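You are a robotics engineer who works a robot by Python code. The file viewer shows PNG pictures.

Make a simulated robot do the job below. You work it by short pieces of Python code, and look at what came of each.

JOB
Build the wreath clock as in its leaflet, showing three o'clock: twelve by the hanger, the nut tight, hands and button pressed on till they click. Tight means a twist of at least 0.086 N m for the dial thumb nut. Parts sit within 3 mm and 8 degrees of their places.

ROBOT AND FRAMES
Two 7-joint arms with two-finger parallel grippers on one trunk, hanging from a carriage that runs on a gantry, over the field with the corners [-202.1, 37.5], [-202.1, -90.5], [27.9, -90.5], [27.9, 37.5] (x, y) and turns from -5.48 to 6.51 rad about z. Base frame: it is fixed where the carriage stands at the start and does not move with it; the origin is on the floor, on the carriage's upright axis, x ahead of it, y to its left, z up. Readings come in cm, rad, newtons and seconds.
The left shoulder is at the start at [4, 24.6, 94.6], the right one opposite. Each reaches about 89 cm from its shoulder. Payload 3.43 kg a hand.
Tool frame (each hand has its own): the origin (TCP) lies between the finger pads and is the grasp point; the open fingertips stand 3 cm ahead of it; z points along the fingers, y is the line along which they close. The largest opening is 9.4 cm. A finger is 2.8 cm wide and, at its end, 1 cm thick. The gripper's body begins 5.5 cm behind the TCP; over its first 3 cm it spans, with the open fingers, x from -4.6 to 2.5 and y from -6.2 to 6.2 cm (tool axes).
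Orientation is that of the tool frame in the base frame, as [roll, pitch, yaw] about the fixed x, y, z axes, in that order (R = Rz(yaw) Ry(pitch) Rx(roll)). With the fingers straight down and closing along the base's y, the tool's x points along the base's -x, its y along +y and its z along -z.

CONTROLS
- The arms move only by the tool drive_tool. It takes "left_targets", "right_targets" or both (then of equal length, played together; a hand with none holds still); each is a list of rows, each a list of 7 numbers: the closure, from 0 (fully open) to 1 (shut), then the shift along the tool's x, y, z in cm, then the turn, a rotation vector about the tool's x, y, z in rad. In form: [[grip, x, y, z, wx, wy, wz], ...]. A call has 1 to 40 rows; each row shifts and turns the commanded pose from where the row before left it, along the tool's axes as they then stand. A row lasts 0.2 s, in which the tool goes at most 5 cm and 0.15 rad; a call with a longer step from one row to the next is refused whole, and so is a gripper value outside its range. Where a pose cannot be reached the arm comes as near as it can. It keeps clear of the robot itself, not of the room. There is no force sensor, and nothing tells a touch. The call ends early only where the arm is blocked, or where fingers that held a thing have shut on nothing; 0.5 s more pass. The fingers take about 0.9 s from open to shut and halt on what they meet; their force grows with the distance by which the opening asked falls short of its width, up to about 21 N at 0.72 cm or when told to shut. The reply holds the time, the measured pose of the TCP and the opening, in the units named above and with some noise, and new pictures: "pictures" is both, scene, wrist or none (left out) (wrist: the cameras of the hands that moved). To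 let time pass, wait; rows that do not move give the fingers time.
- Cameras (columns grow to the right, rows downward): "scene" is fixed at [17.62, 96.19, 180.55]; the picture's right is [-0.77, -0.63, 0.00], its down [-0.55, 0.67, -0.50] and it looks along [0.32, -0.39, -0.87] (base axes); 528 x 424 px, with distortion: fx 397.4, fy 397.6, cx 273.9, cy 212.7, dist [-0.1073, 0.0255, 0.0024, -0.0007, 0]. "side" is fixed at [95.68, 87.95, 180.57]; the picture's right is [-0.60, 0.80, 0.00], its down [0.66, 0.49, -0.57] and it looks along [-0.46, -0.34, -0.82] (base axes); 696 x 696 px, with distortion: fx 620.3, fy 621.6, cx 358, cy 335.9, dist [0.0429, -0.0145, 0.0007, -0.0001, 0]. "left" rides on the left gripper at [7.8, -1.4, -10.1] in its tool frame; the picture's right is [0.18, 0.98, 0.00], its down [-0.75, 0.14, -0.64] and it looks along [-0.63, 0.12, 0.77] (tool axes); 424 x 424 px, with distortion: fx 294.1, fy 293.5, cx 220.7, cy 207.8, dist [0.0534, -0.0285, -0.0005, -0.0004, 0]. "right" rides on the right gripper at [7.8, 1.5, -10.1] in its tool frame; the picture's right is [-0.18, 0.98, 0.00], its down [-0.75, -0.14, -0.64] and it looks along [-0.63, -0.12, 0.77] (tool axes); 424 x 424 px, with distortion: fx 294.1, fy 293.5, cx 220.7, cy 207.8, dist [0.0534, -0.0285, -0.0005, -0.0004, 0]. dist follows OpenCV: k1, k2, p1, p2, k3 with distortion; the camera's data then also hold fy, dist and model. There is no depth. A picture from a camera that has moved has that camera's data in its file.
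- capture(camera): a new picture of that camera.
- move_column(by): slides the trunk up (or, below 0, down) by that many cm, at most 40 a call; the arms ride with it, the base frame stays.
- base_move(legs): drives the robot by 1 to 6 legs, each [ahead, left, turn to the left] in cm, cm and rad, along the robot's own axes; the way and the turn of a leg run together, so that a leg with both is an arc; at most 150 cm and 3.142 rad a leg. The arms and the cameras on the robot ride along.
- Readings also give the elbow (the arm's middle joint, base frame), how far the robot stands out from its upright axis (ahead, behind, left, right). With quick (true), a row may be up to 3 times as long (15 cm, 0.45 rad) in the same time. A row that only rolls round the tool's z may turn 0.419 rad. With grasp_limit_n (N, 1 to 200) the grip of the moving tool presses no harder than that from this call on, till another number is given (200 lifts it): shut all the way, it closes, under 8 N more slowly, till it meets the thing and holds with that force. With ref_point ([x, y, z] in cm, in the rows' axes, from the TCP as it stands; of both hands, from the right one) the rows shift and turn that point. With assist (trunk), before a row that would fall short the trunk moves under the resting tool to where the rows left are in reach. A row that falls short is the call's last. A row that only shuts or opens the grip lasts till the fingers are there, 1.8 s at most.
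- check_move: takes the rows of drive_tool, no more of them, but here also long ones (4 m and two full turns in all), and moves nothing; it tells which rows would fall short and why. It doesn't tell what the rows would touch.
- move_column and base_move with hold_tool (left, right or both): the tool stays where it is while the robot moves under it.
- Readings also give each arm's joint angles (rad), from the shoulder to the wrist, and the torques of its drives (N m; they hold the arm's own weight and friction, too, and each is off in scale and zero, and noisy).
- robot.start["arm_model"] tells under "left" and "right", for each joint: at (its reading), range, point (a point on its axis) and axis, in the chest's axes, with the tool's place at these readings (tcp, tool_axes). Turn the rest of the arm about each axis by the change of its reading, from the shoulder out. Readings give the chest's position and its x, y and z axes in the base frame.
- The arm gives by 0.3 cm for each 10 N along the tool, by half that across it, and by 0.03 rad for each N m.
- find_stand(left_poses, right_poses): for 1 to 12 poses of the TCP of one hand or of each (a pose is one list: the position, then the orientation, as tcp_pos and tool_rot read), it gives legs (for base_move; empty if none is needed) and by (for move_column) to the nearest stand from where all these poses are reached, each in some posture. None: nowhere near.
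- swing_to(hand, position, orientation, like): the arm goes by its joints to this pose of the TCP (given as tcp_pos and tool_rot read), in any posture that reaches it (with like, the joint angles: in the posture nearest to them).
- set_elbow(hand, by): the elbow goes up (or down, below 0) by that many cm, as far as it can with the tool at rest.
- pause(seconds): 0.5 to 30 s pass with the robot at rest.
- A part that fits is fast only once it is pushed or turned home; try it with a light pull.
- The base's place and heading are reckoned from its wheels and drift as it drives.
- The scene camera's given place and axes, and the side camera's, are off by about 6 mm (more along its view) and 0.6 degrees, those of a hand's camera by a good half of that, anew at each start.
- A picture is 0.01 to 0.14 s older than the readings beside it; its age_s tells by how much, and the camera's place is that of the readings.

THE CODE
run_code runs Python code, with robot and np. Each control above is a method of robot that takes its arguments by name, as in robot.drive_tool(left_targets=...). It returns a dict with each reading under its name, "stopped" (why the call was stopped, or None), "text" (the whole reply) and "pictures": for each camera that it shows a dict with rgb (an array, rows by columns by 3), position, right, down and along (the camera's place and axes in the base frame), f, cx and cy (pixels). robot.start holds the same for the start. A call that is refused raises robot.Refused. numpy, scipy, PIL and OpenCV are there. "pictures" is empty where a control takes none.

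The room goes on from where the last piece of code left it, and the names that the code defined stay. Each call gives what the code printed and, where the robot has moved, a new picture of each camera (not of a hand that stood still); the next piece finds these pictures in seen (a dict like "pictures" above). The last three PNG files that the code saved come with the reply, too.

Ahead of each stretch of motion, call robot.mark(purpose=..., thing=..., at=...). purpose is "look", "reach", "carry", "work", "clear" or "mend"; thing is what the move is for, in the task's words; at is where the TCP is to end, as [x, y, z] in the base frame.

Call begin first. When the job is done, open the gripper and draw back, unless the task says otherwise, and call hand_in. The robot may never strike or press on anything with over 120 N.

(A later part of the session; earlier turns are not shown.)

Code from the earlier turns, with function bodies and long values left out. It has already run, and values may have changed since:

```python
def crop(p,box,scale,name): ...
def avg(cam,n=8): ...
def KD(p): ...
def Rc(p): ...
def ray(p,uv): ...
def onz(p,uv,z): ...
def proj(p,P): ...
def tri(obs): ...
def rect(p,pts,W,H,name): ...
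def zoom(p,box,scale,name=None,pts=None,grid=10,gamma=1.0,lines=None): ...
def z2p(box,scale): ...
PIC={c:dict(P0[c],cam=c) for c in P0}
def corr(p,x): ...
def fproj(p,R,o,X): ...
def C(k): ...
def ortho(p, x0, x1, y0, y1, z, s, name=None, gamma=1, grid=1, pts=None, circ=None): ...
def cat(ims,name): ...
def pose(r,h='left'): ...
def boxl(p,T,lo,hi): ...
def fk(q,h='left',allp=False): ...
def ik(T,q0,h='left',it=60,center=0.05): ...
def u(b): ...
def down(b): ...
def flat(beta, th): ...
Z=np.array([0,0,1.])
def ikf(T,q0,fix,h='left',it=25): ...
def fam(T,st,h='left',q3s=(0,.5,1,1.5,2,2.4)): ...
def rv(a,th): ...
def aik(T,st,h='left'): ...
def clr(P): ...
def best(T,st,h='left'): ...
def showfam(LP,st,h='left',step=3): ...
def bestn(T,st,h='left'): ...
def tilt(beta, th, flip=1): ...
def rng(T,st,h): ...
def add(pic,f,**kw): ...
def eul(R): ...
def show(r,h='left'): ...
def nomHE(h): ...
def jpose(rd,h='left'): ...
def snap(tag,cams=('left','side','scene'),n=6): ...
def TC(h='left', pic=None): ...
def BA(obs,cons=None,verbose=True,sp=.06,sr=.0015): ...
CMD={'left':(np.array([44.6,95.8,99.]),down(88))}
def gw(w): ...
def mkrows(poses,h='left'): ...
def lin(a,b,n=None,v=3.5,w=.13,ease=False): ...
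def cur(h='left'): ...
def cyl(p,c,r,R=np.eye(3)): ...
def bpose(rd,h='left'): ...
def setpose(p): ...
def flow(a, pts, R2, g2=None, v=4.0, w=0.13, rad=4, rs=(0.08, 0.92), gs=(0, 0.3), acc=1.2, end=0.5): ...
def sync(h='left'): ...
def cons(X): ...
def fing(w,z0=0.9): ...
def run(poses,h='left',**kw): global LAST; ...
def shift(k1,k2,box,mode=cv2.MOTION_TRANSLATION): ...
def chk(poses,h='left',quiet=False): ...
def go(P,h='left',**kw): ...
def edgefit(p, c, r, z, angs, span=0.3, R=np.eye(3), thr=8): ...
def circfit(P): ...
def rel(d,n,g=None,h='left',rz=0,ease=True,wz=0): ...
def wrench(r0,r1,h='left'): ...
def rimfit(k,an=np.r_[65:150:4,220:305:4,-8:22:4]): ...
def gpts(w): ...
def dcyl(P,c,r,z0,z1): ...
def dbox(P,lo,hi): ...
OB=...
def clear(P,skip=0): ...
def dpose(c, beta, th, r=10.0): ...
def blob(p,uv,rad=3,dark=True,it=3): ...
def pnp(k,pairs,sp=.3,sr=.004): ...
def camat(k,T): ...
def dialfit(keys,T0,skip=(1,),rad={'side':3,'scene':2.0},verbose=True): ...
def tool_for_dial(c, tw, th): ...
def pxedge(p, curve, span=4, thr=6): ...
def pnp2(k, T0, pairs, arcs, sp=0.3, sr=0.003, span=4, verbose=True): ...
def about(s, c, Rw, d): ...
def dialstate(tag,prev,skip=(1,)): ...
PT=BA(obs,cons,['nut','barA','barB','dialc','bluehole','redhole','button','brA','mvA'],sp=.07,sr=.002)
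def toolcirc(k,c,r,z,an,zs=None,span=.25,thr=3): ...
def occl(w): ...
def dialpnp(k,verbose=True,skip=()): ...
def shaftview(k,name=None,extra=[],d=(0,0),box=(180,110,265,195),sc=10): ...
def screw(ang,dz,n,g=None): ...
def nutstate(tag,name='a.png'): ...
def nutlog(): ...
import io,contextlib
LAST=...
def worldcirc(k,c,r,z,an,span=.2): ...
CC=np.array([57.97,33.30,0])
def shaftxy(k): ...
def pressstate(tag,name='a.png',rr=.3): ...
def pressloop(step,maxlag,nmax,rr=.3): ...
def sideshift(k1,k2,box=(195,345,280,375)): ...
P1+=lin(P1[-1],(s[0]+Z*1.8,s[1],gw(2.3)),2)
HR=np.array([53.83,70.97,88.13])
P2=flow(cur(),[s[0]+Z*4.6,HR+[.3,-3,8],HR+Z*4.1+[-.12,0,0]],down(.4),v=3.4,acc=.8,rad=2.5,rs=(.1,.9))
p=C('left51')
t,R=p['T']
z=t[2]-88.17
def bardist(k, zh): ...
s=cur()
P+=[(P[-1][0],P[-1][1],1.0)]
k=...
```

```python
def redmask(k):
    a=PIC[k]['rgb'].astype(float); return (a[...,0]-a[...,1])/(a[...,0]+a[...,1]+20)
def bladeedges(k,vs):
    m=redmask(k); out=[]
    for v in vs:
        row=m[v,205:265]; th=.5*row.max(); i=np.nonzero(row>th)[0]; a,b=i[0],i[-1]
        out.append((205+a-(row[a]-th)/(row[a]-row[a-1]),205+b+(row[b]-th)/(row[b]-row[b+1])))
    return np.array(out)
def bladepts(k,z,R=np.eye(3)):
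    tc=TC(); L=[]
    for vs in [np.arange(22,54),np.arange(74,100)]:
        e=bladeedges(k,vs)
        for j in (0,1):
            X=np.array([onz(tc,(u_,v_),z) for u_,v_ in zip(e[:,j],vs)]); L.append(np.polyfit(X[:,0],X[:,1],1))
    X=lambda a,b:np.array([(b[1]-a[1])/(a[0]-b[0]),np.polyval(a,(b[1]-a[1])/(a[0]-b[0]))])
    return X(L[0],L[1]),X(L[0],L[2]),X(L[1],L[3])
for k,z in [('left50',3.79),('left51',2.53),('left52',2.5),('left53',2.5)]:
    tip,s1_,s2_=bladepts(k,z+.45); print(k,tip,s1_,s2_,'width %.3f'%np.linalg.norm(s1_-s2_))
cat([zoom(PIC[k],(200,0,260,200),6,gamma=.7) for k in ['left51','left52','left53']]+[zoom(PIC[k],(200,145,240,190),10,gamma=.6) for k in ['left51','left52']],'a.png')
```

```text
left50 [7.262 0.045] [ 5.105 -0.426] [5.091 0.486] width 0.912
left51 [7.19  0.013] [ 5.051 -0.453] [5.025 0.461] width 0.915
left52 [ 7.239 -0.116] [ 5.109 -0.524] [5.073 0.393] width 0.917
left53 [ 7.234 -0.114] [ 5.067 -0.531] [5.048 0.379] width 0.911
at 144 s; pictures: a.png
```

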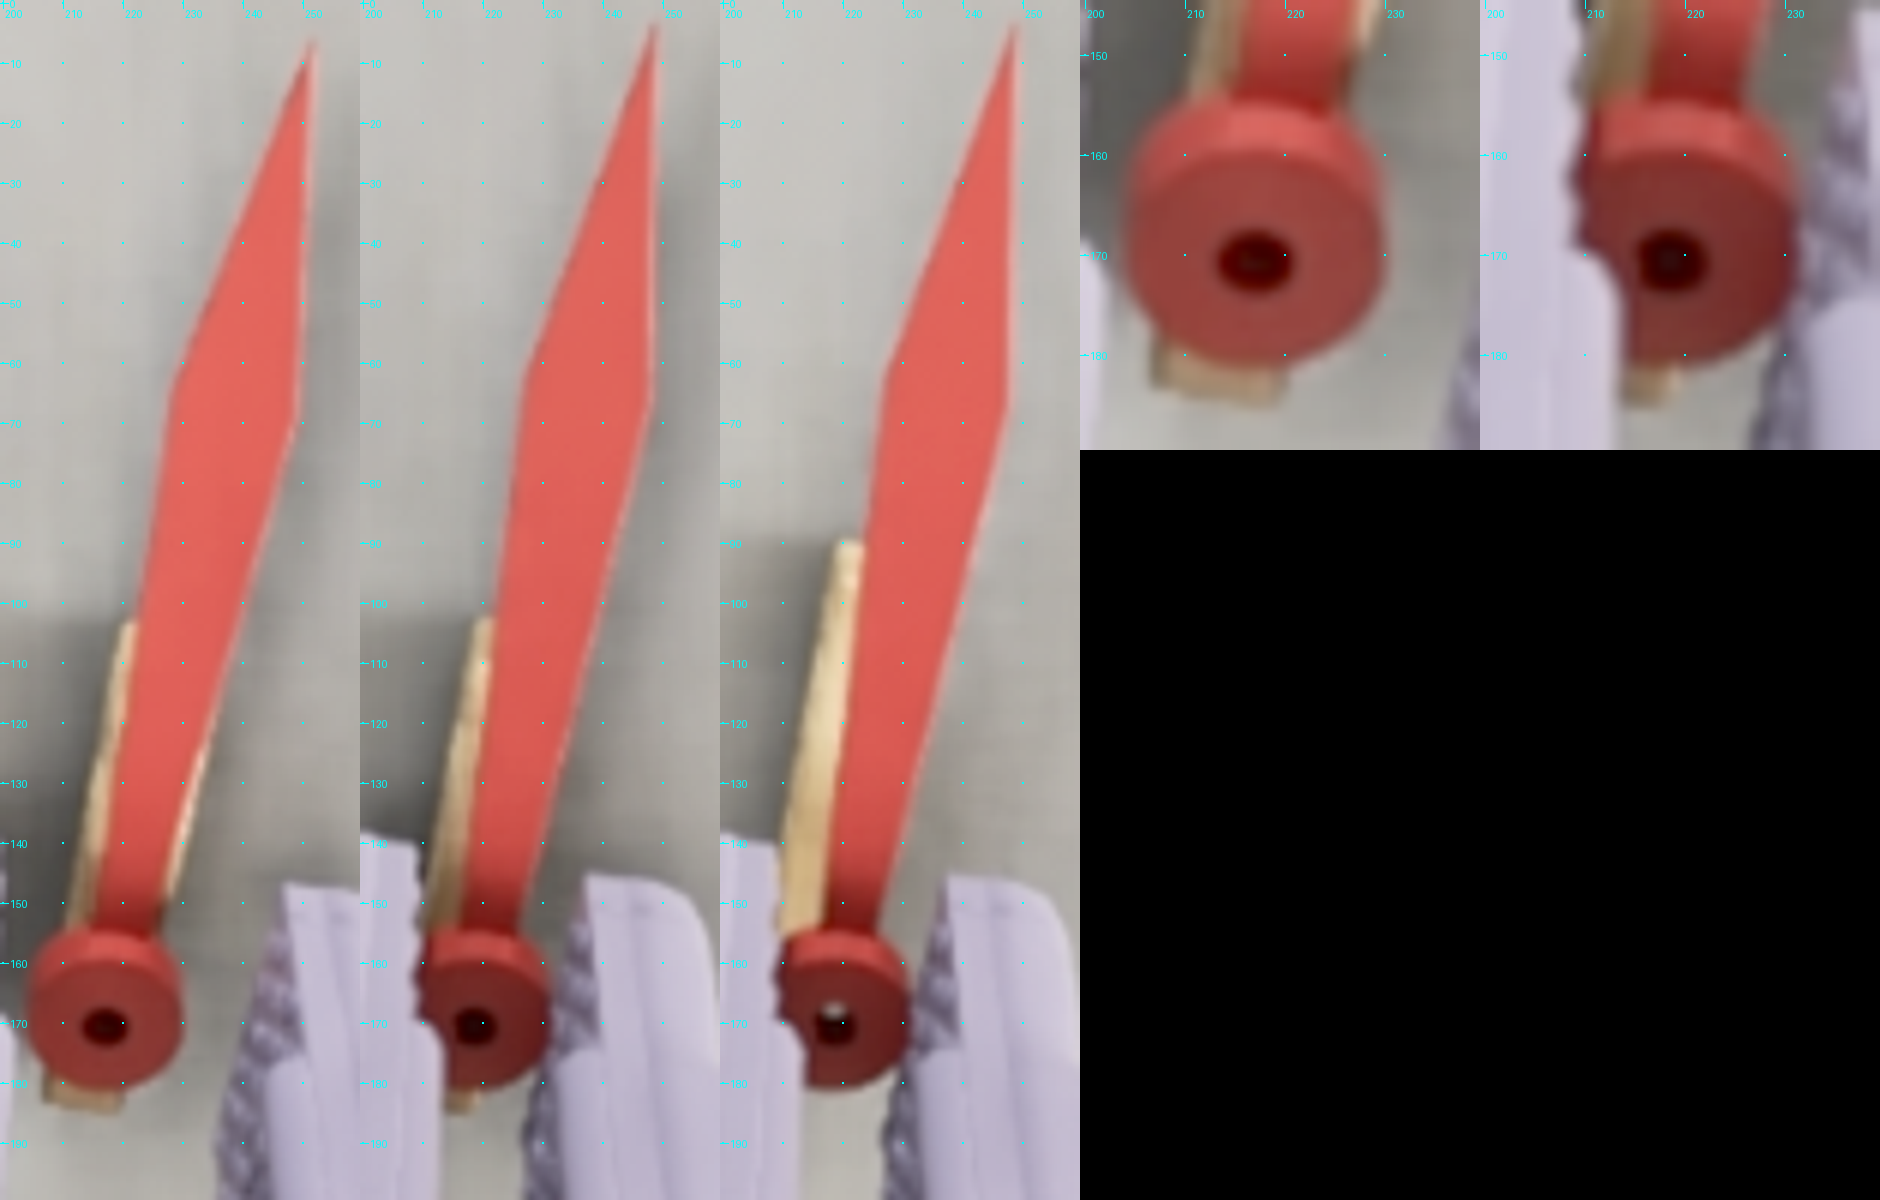

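```python
print(cur())
print(CMD['left'])
print(PT)
```

```text
(array([53.74, 70.94, 92.88]), array([[ 1.   ,  0.007, -0.   ],
       [ 0.007, -1.   ,  0.   ],
       [ 0.   ,  0.   , -1.   ]]), np.float64(1.0))
(array([53.74, 70.94, 92.88]), array([[ 1.   ,  0.007, -0.   ],
       [ 0.007, -1.   ,  0.   ],
       [ 0.   ,  0.   , -1.   ]]))
{'button': array([44.481, 65.449, 87.455]), 'bluehole': array([50.641, 73.889, 87.192]), 'bluetip': array([55.26 , 74.048, 86.751]), 'redhole': array([53.851, 70.981, 88.211]), 'redtip': array([61.082, 71.034, 87.747]), 'nut': array([48.366, 82.323, 87.17 ]), 'dialc': array([71.395, 70.472, 88.989]), 'flower': array([68.58, 67.17, 88.99]), 'd12': array([65.929, 63.992, 88.995]), 'd3': array([64.885, 75.922, 88.984]), 'd6': array([76.818, 76.947, 88.989]), 'd9': array([77.849, 65.011, 88.988]), 'traycorner2': array([40.331, 99.987, 86.87 ]), 'traycorner3': array([82.195, 60.173, 86.848]), 'mvtip': array([44.474, 96.5  , 91.308]), 'mvA': array([41.518, 92.995, 88.088]), 'mvB': array([47.02 , 92.725, 88.061]), 'mvC': array([47.31 , 99.148, 88.085]), 'mvD': array([41.824, 99.37 , 88.097]), 'hanghole': array([47.425, 31.981, 88.631]), 'hangA': array([46.37 , 30.718, 88.622]), 'hangB': array([46.113, 33.037, 88.613]), 'brA': array([55.315, 29.818, 87.799]), 'd11': array([69.868, 62.131, 88.992]), 'd1': array([63.443, 67.567, 88.99 ]), 'brB': array([54.527, 35.937, 87.804]), 'brC': array([61.582, 36.828, 87.789]), 'brD': array([62.351, 30.753, 87.805]), 'tablecorner': array([ 37.506, 101.5  ,  85.113]), 'tablecorner2': array([38.094, 13.817, 86.041]), 'batA': array([41.751, 93.144, 88.108]), 'batB': array([41.822, 94.601, 88.105]), 'mvB0': array([47.012, 92.702, 86.589]), 'd2': array([63.037, 71.953, 88.992]), 'd4': array([68.487, 78.452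, 88.991]), 'd5': array([72.832, 78.793, 88.99 ]), 'd7': array([79.325, 73.36 , 88.988]), 'd8': array([79.702, 68.981, 88.985]), 'd10': array([74.238, 62.504, 88.988]), 'm2B': array([49.563, 83.92 , 88.087]), 'barA': array([49.962, 79.628, 87.51 ]), 'barB': array([49.977, 80.424, 87.495]), 'barC': array([54.375, 80.392, 87.52 ]), 'barD': array([54.388, 79.593, 87.505]), 'm2A': array([44.099, 83.312, 88.087]), 'm2C': array([48.821, 90.346, 88.099]), 'm2D': array([43.325, 89.746, 88.091]), 'm2tip': array([46.418, 87.303, 91.303]), 'tip': array([57.881, 33.217, 91.841])}
at 144 s; pictures: none, as the robot has not moved
```

```python
s=cur()
HH=np.array([-.015,.026,2.5])
Rf=down(185.6)
tgt=np.array([57.98,33.33,95.85]); tgt[:2]-=(Rf@np.array([HH[0],HH[1],0]))[:2]
P=flow(s,[s[0]+[.6,-4,3.0],tgt+[-1,5,.7],tgt],[0,0,-np.radians(185.2)],v=3.2,w=.135,acc=.7,rad=4,end=.4,rs=(.03,.95))
print(len(P),P[-1][0],np.abs(P[-1][1]-Rf).max())
print(chk(P)); print(list(OB)); clear(P)
for p in P: print(p[0],round(np.degrees(np.arctan2(p[1][1,0],p[1][0,0]))%360,1))
```

```text
28 [57.968 33.303 95.85 ] 1.6653345369377348e-15
28 every row is in reach
True
['table', 'tray', 'rim', 'case', 'shaft', 'hanger', 'dial', 'button', 'red', 'bar', 'leaflet', 'rest']
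{'red': (2.39, 1.3), 'shaft': (0.96, 28.0)}
[53.811 70.468 93.234] 0.4
[53.964 69.44  93.992] 4.1
[54.137 68.187 94.743] 11.8
[54.303 66.841 95.31 ] 19.5
[54.461 65.43  95.694] 27.1
[54.608 63.983 95.91 ] 34.8
[54.746 62.52  95.983] 42.4
[54.88  61.055 96.018] 50.1
[55.015 59.589 96.052] 57.8
[55.149 58.124 96.086] 65.4
[55.283 56.659 96.121] 73.1
[55.418 55.194 96.155] 80.7
[55.552 53.728 96.189] 88.4
[55.687 52.263 96.223] 96.0
[55.821 50.798 96.258] 103.7
[55.956 49.333 96.292] 111.4
[56.09  47.867 96.326] 119.0
[56.225 46.402 96.361] 126.7
[56.359 44.937 96.395] 134.3
[56.493 43.472 96.429] 142.0
[56.629 42.007 96.462] 149.6
[56.781 40.543 96.468] 157.3
[56.961 39.083 96.433] 165.0
[57.17  37.628 96.354] 172.6
[57.409 36.181 96.228] 180.3
[57.679 34.745 96.052] 185.6
[57.891 33.687 95.904] 185.6
[57.968 33.303 95.85 ] 185.6
at 144 s; pictures: scene, side
```

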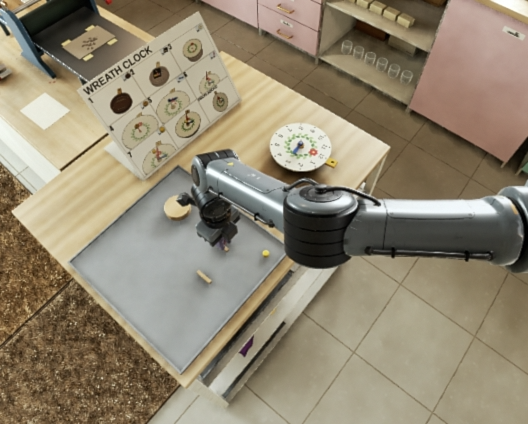

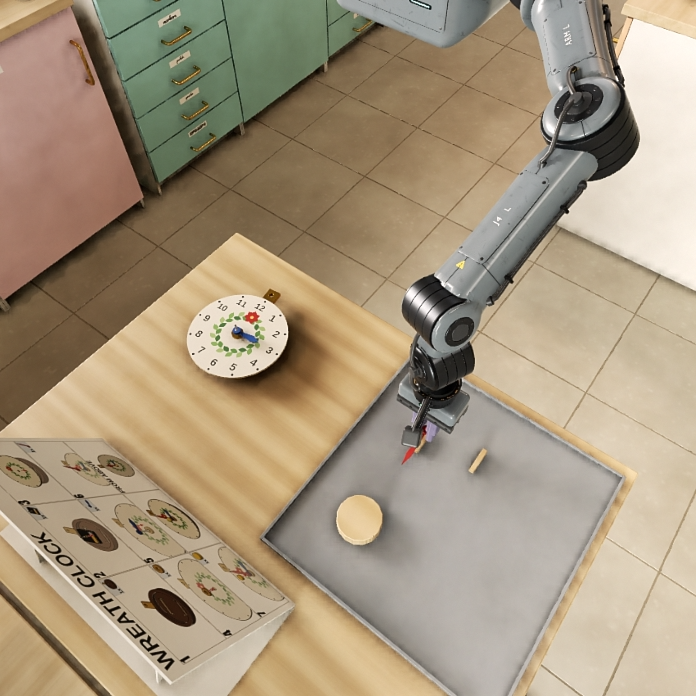

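```python
robot.mark(purpose='carry',thing='minute hand',at=[57.97,33.3,93.7])
go(P); show(LAST)
snap('54'); c,n=dialpnp('left54'); print('shaft',shaftxy('left54'),'twelve',np.degrees(np.arctan2(*PIC['left54']['D'][2][[1,0]])))
k='left54'; sx=shaftxy(k)
cat([shaftview(k,None,box=(180,130,260,210),sc=10,d=(sx-c)[:2],extra=[(*HH,.195),(*HH,.7)]),zoom(PIC[k],(100,0,340,424),2,gamma=.6)],'a.png')
```

```text
28 every row is in reach
t 150.3 stopped None tcp [58.04 33.21 95.54] xbear -174.52 z [-0.001 -0.006 -1.   ] w 1.3 
  q [1.447, -0.061, -1.894, 0.648, -1.276, 0.175, 2.419] tau [26.34, -0.24, 5.25, -0.64, 0.02, -0.06, -0.07] chest [-2.82, 27.92, 134.96]
  !! left joints allow a turn about the tool's z of: [5.934, -0.873]
  est [58.021 33.222 95.591] est-cmd [ 0.053 -0.081 -0.259] rot mrad [-4.983  0.421 -2.465]
t 150.3 stopped None tcp [58.04 33.21 95.54] xbear -174.52 z [-0.001 -0.006 -1.   ] w 1.3 
  q [1.447, -0.061, -1.894, 0.648, -1.276, 0.175, 2.419] tau [26.34, -0.24, 5.25, -0.64, 0.02, -0.06, -0.07] chest [-2.82, 27.92, 134.96]
  !! left joints allow a turn about the tool's z of: [5.934, -0.873]
left54 dots [2, 3, 4, 7, 8, 9, 10] res 0.05 off [-0.046  0.086  0.053] mrad [ 0.1 -0.8 -5. ] 
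   face centre in tool [0.005 0.027 6.655] normal [ 0.    -0.005 -1.   ] twelve in tool -1.18
shaft [-0.006  0.067  6.655] twelve -1.177119562295614
at 150 s; pictures: scene, left, side, a.png
```

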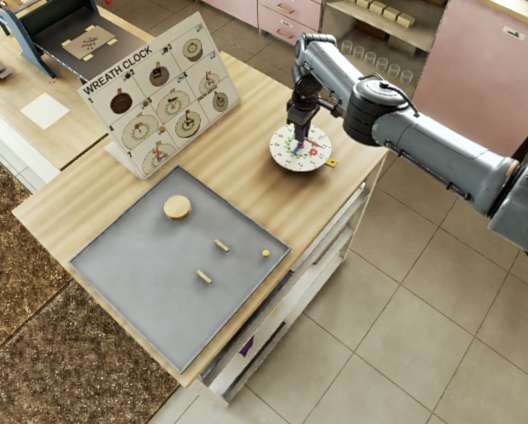

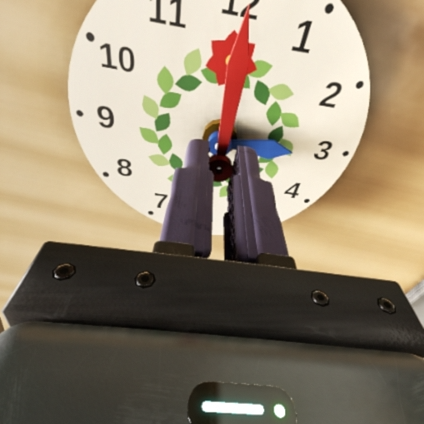

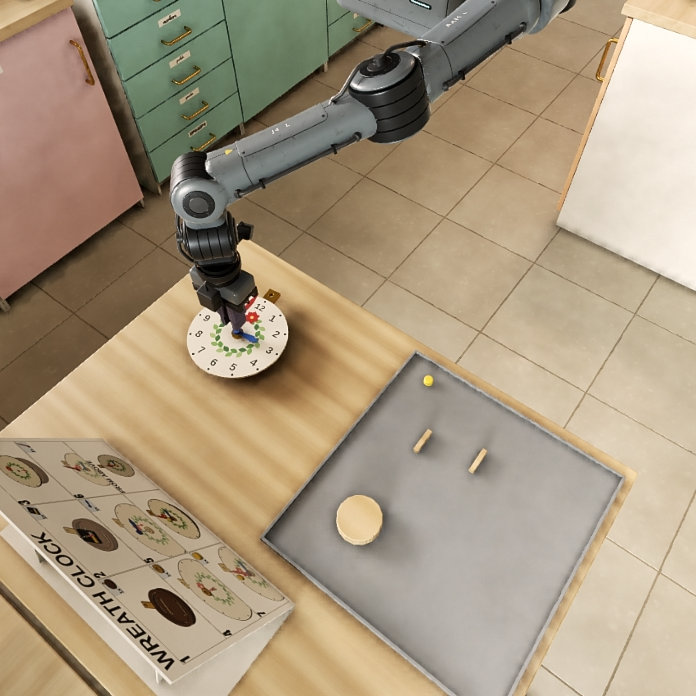

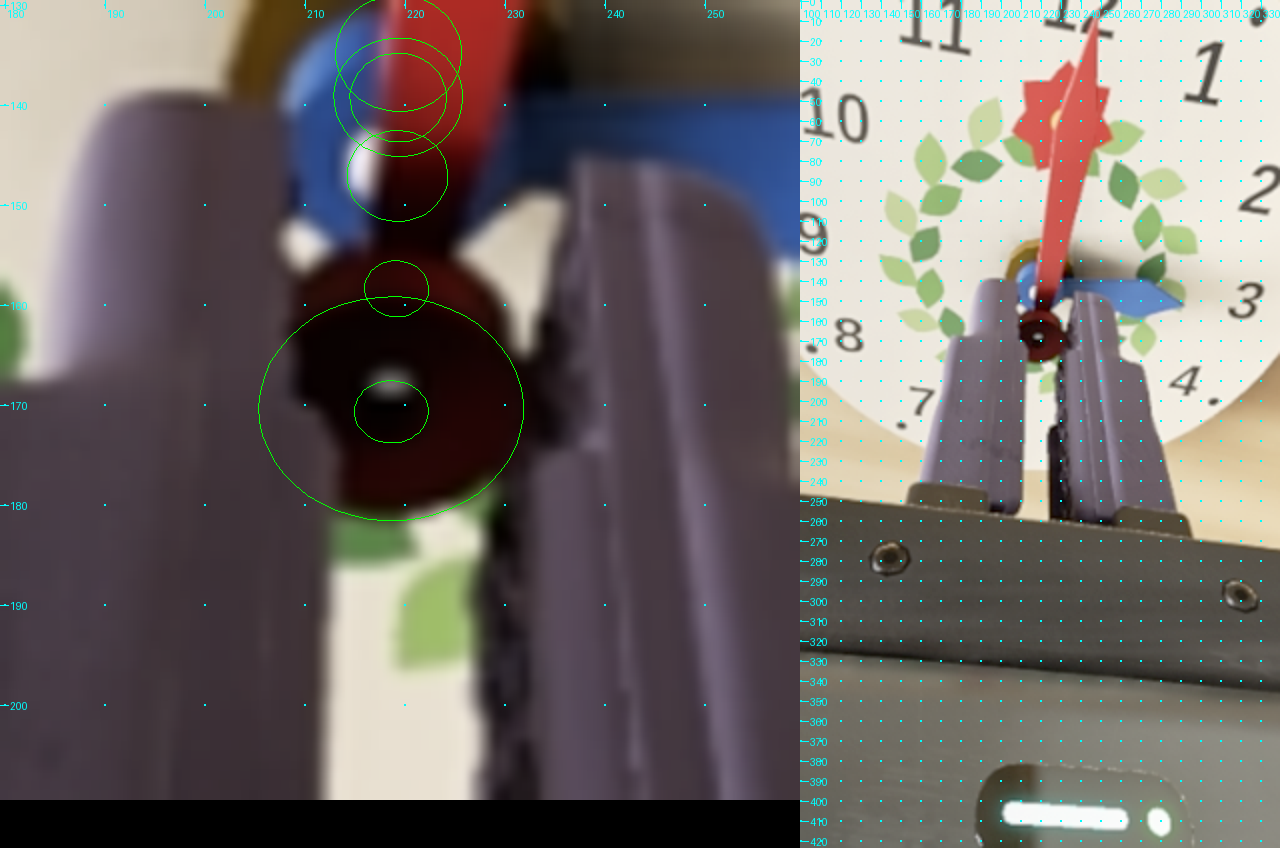

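```python
RB=LAST; Z0=(CMD['left'][0][2],PIC['left54']['D'][0][2])
go(rel([0.005,.02,1.05],4))
pressstate('55',rr=.195)
```

```text
4 every row is in reach
t 151.6 stopped None tcp [58.11 33.24 94.58] xbear -174.52 z [-0.001 -0.006 -1.   ] w 1.3 
  q [1.428, -0.077, -1.906, 0.613, -1.262, 0.18, 2.405] tau [26.13, -1.43, 5.07, -1.26, 0.01, 0.13, -0.15] chest [-2.82, 27.93, 134.95]
  !! left joints allow a turn about the tool's z of: [5.934, -0.873]
  est [58.062 33.232 94.612] est-cmd [ 0.101 -0.09  -0.188] rot mrad [-4.872  0.468 -2.8  ]
shaft [0.04  0.021 5.599] hub top over face 3.099 lag -0.006 force [ 0.106  0.107 -0.273] twelve -1.21
at 152 s; pictures: scene, left, side, a.png
```

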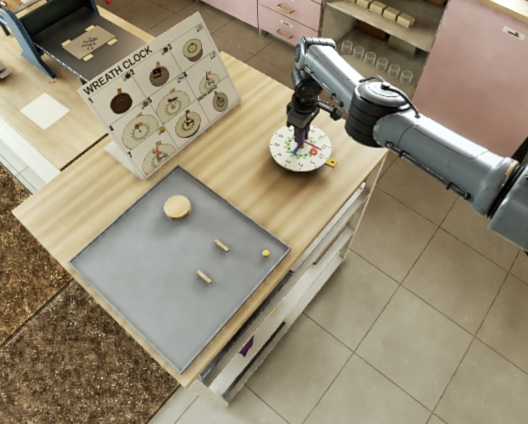

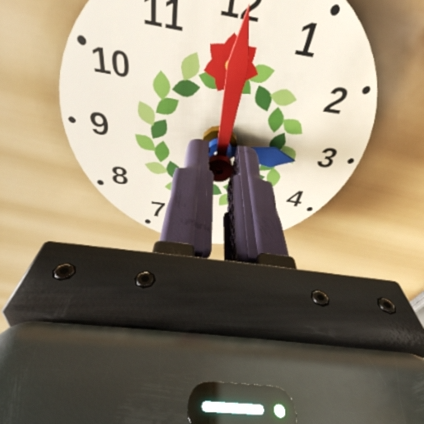

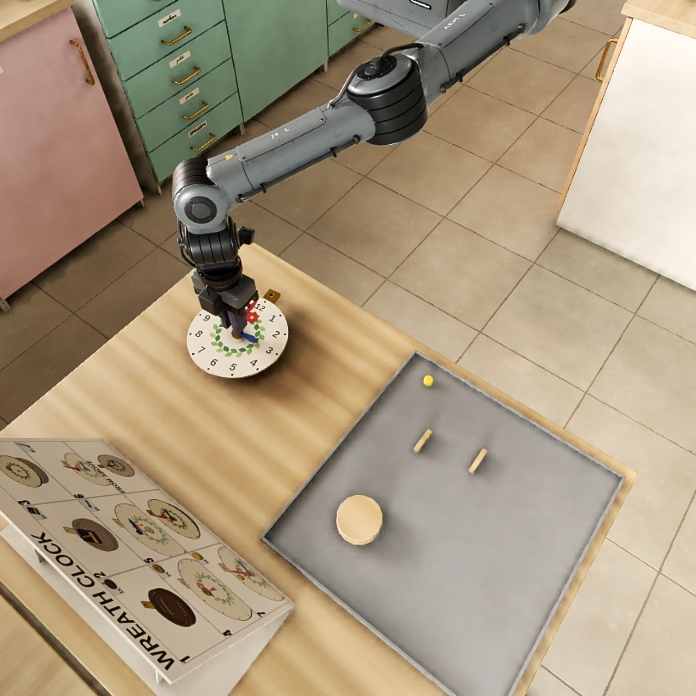

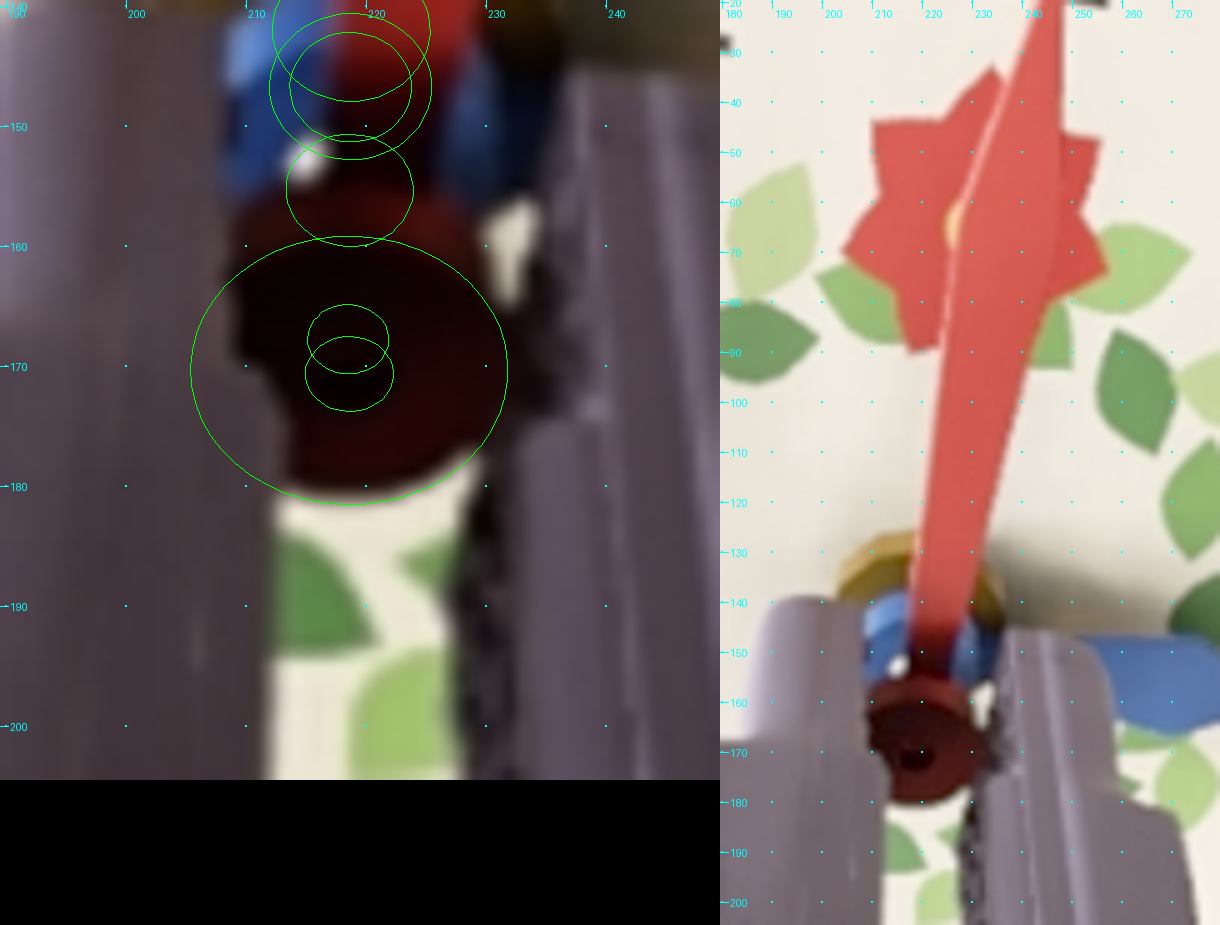

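```python
robot.mark(purpose='work',thing='minute hand',at=[57.96,33.32,93.6])
go(rel([0.02,0,.7],3))
pressstate('56',rr=.195)
```

```text
3 every row is in reach
t 152.6 stopped None tcp [58.11 33.29 93.88] xbear -174.52 z [ 0.002 -0.005 -1.   ] w 1.3 
  q [1.414, -0.086, -1.913, 0.592, -1.25, 0.18, 2.398] tau [25.27, -2.0, 5.08, -1.06, -0.22, 0.25, -0.11] chest [-2.81, 27.93, 134.96]
  !! left joints allow a turn about the tool's z of: [5.934, -0.873]
  est [58.065 33.263 93.897] est-cmd [ 0.124 -0.058 -0.203] rot mrad [-4.741 -1.627 -2.593]
shaft [0.025 0.026 4.856] hub top over face 2.356 lag -0.049 force [1.218 0.096 0.2  ] twelve -1.23
at 153 s; pictures: scene, left, side, a.png
```

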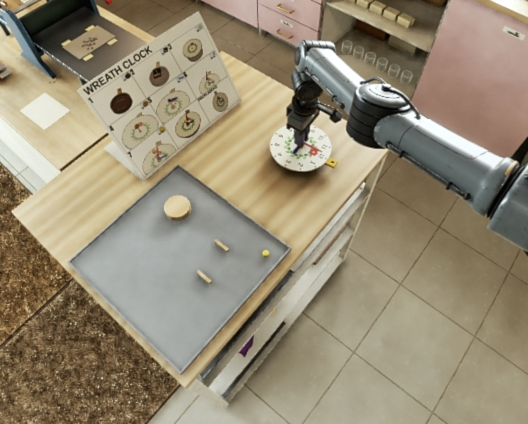

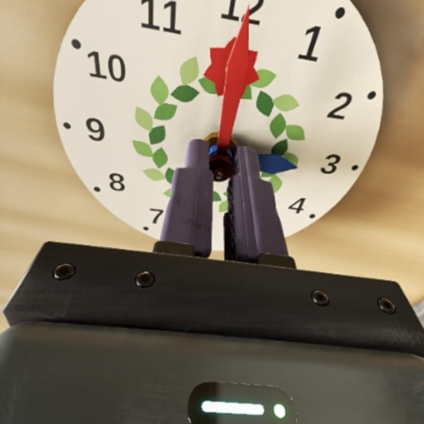

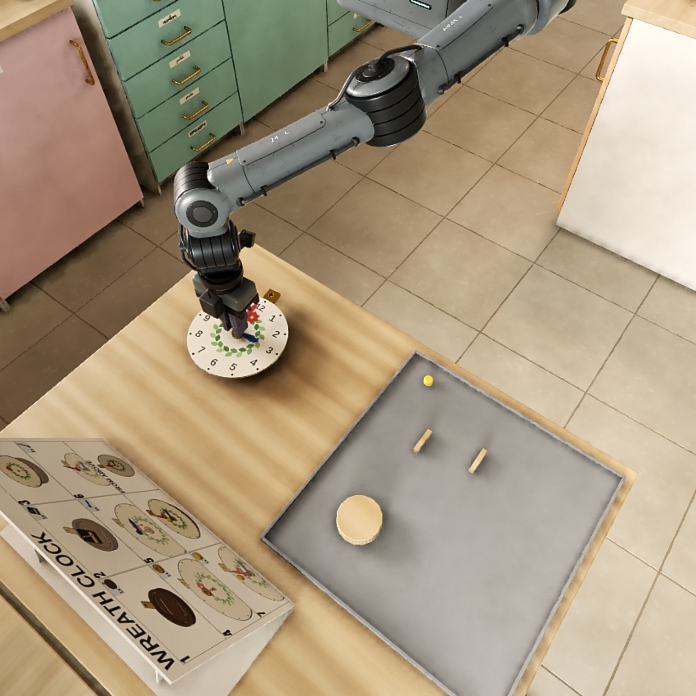

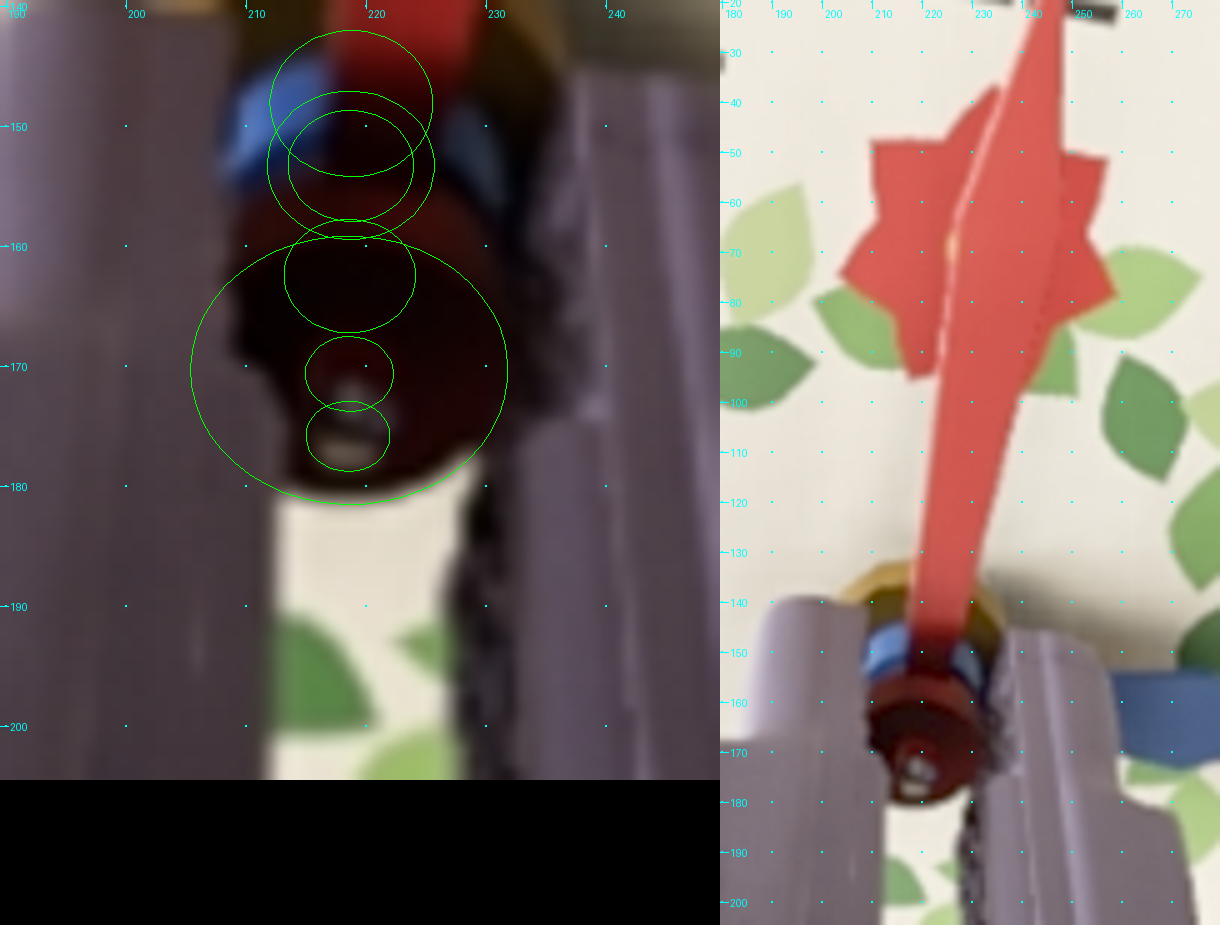

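```python
pressloop(.2,.3,5,rr=.195)
```

```text
p7 shaft [0.037 0.017 4.726] hub top over face 2.226 lag 0.021 force [-0.393 -0.373  0.85 ] twelve -1.23
p8 shaft [0.066 0.008 4.616] hub top over face 2.117 lag 0.111 force [-0.316 -0.489  1.802] twelve -1.22
p9 shaft [0.068 0.006 4.615] hub top over face 2.115 lag 0.310 force [-1.396  0.953  7.524] twelve -1.20
t 153.9 stopped None tcp [58.13 33.29 93.55] xbear -174.52 z [-0.001 -0.004 -1.   ] w 1.3 
  q [1.407, -0.096, -1.92, 0.571, -1.248, 0.187, 2.391] tau [22.18, -1.78, 4.3, -0.96, 0.45, 0.03, -0.13] chest [-2.8, 27.94, 134.97]
  !! left joints allow a turn about the tool's z of: [5.934, -0.873]
at 154 s; pictures: scene, side, a.png
```

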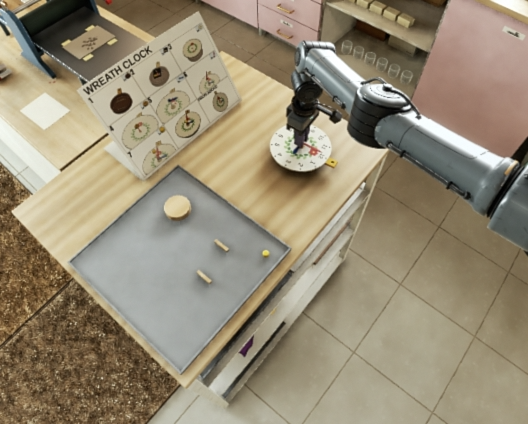

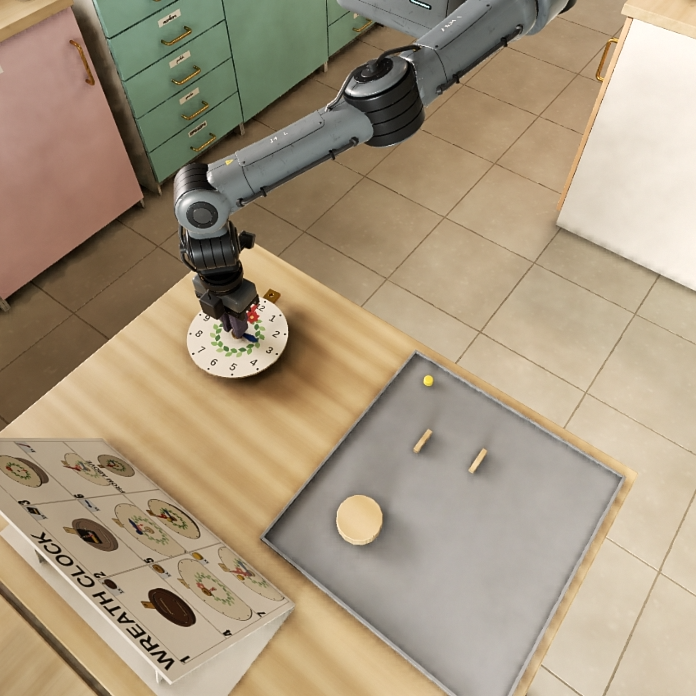

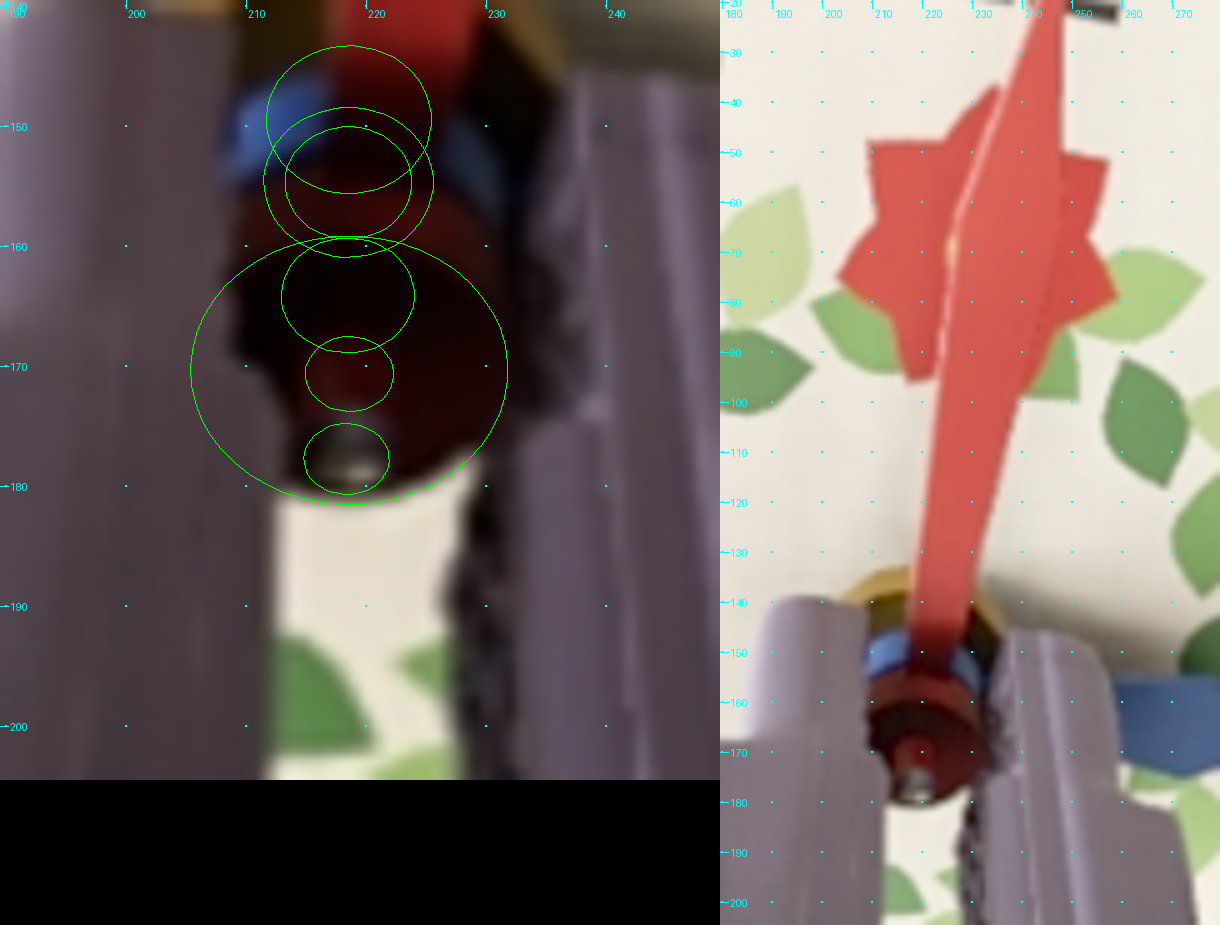

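```python
pressloop(.2,.3,1,rr=.195)
```

```text
p10 shaft [0.067 0.007 4.612] hub top over face 2.112 lag 0.507 force [-3.194  1.508 13.378] twelve -1.24
t 154.3 stopped None tcp [58.14 33.29 93.55] xbear -174.64 z [-0.001 -0.004 -1.   ] w 1.3 
  q [1.407, -0.099, -1.922, 0.564, -1.25, 0.19, 2.388] tau [19.89, -1.3, 3.36, -0.61, 0.92, -0.13, -0.13] chest [-2.79, 27.95, 134.97]
  !! left joints allow a turn about the tool's z of: [5.934, -0.873]
at 154 s; pictures: scene, side, a.png
```

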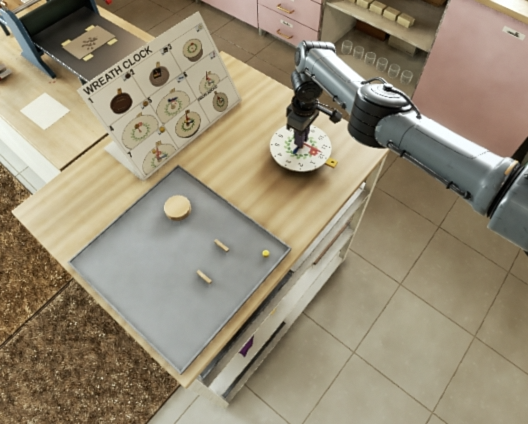

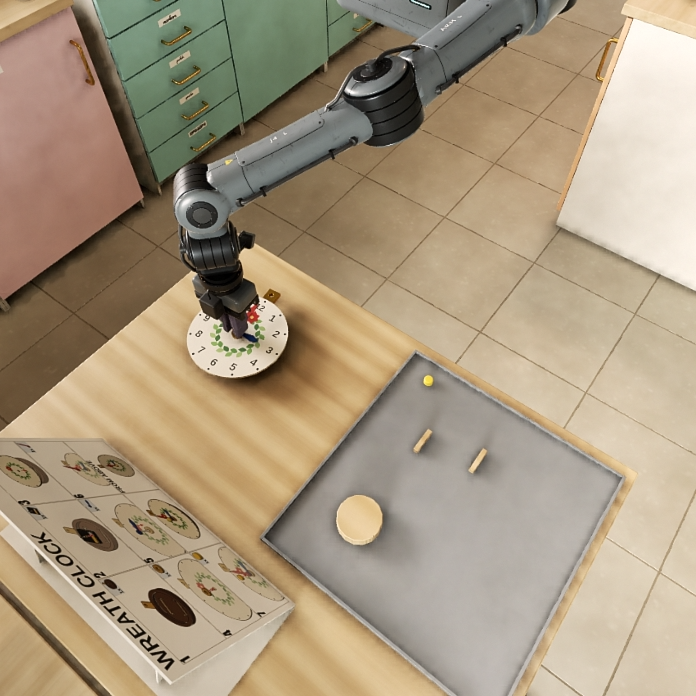

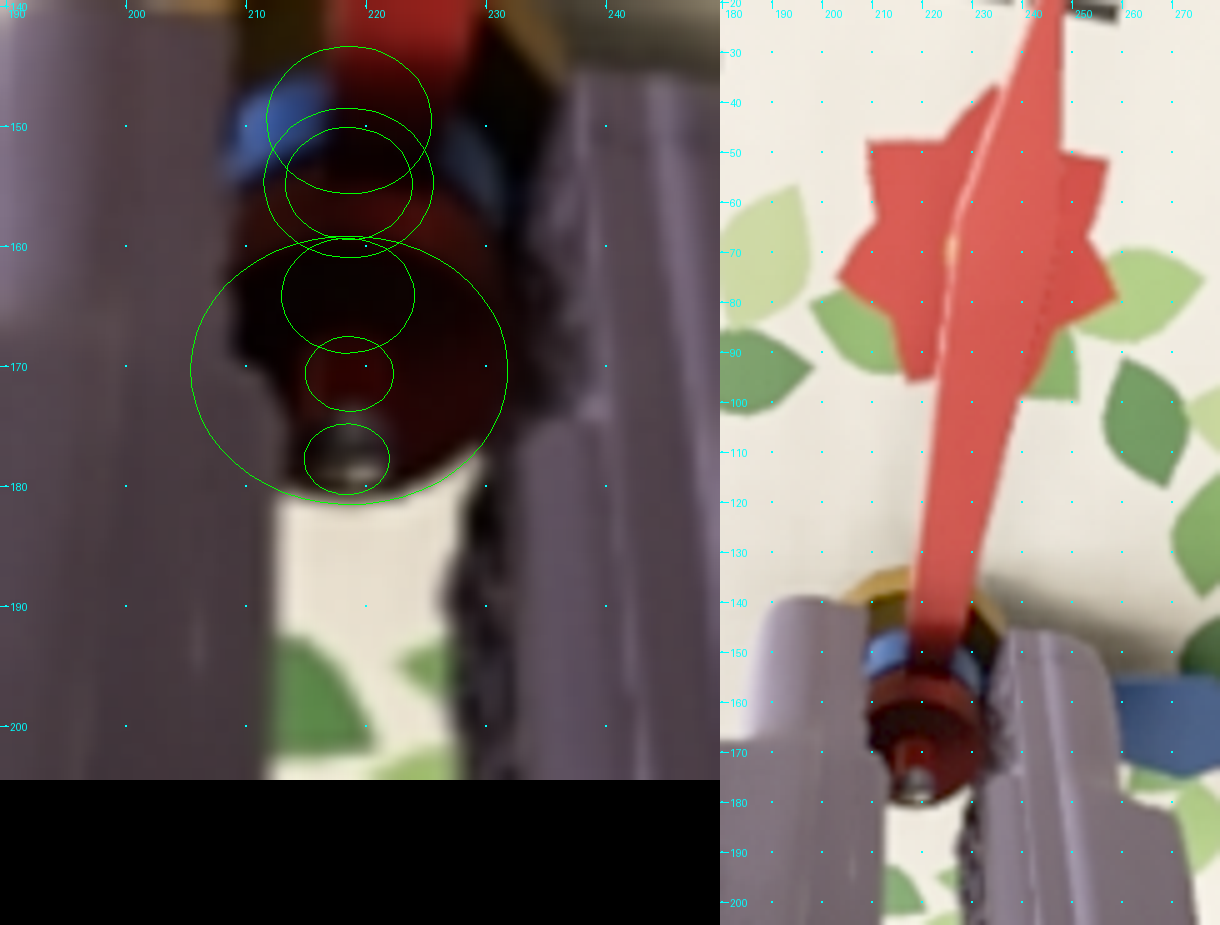

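```python
go(rel([0,0,-.7],3))
pressstate('57',rr=.195)
print(sideshift('sidep10','side57'))
```

```text
3 every row is in reach
t 155.3 stopped None tcp [58.17 33.26 93.73] xbear -174.64 z [-0.001 -0.006 -1.   ] w 1.3 
  q [1.41, -0.091, -1.913, 0.578, -1.251, 0.183, 2.389] tau [27.43, -1.21, 4.92, -1.45, -0.17, 0.08, -0.13] chest [-2.82, 27.92, 134.94]
  !! left joints allow a turn about the tool's z of: [5.934, -0.873]
  est [58.109 33.259 93.758] est-cmd [ 0.168 -0.062 -0.242] rot mrad [-5.109  0.378 -4.125]
shaft [0.071 0.006 4.615] hub top over face 2.115 lag -0.190 force [ 0.44  -0.561 -2.563] twelve -1.28
[-0.008 -0.403]
at 155 s; pictures: scene, side, a.png
```

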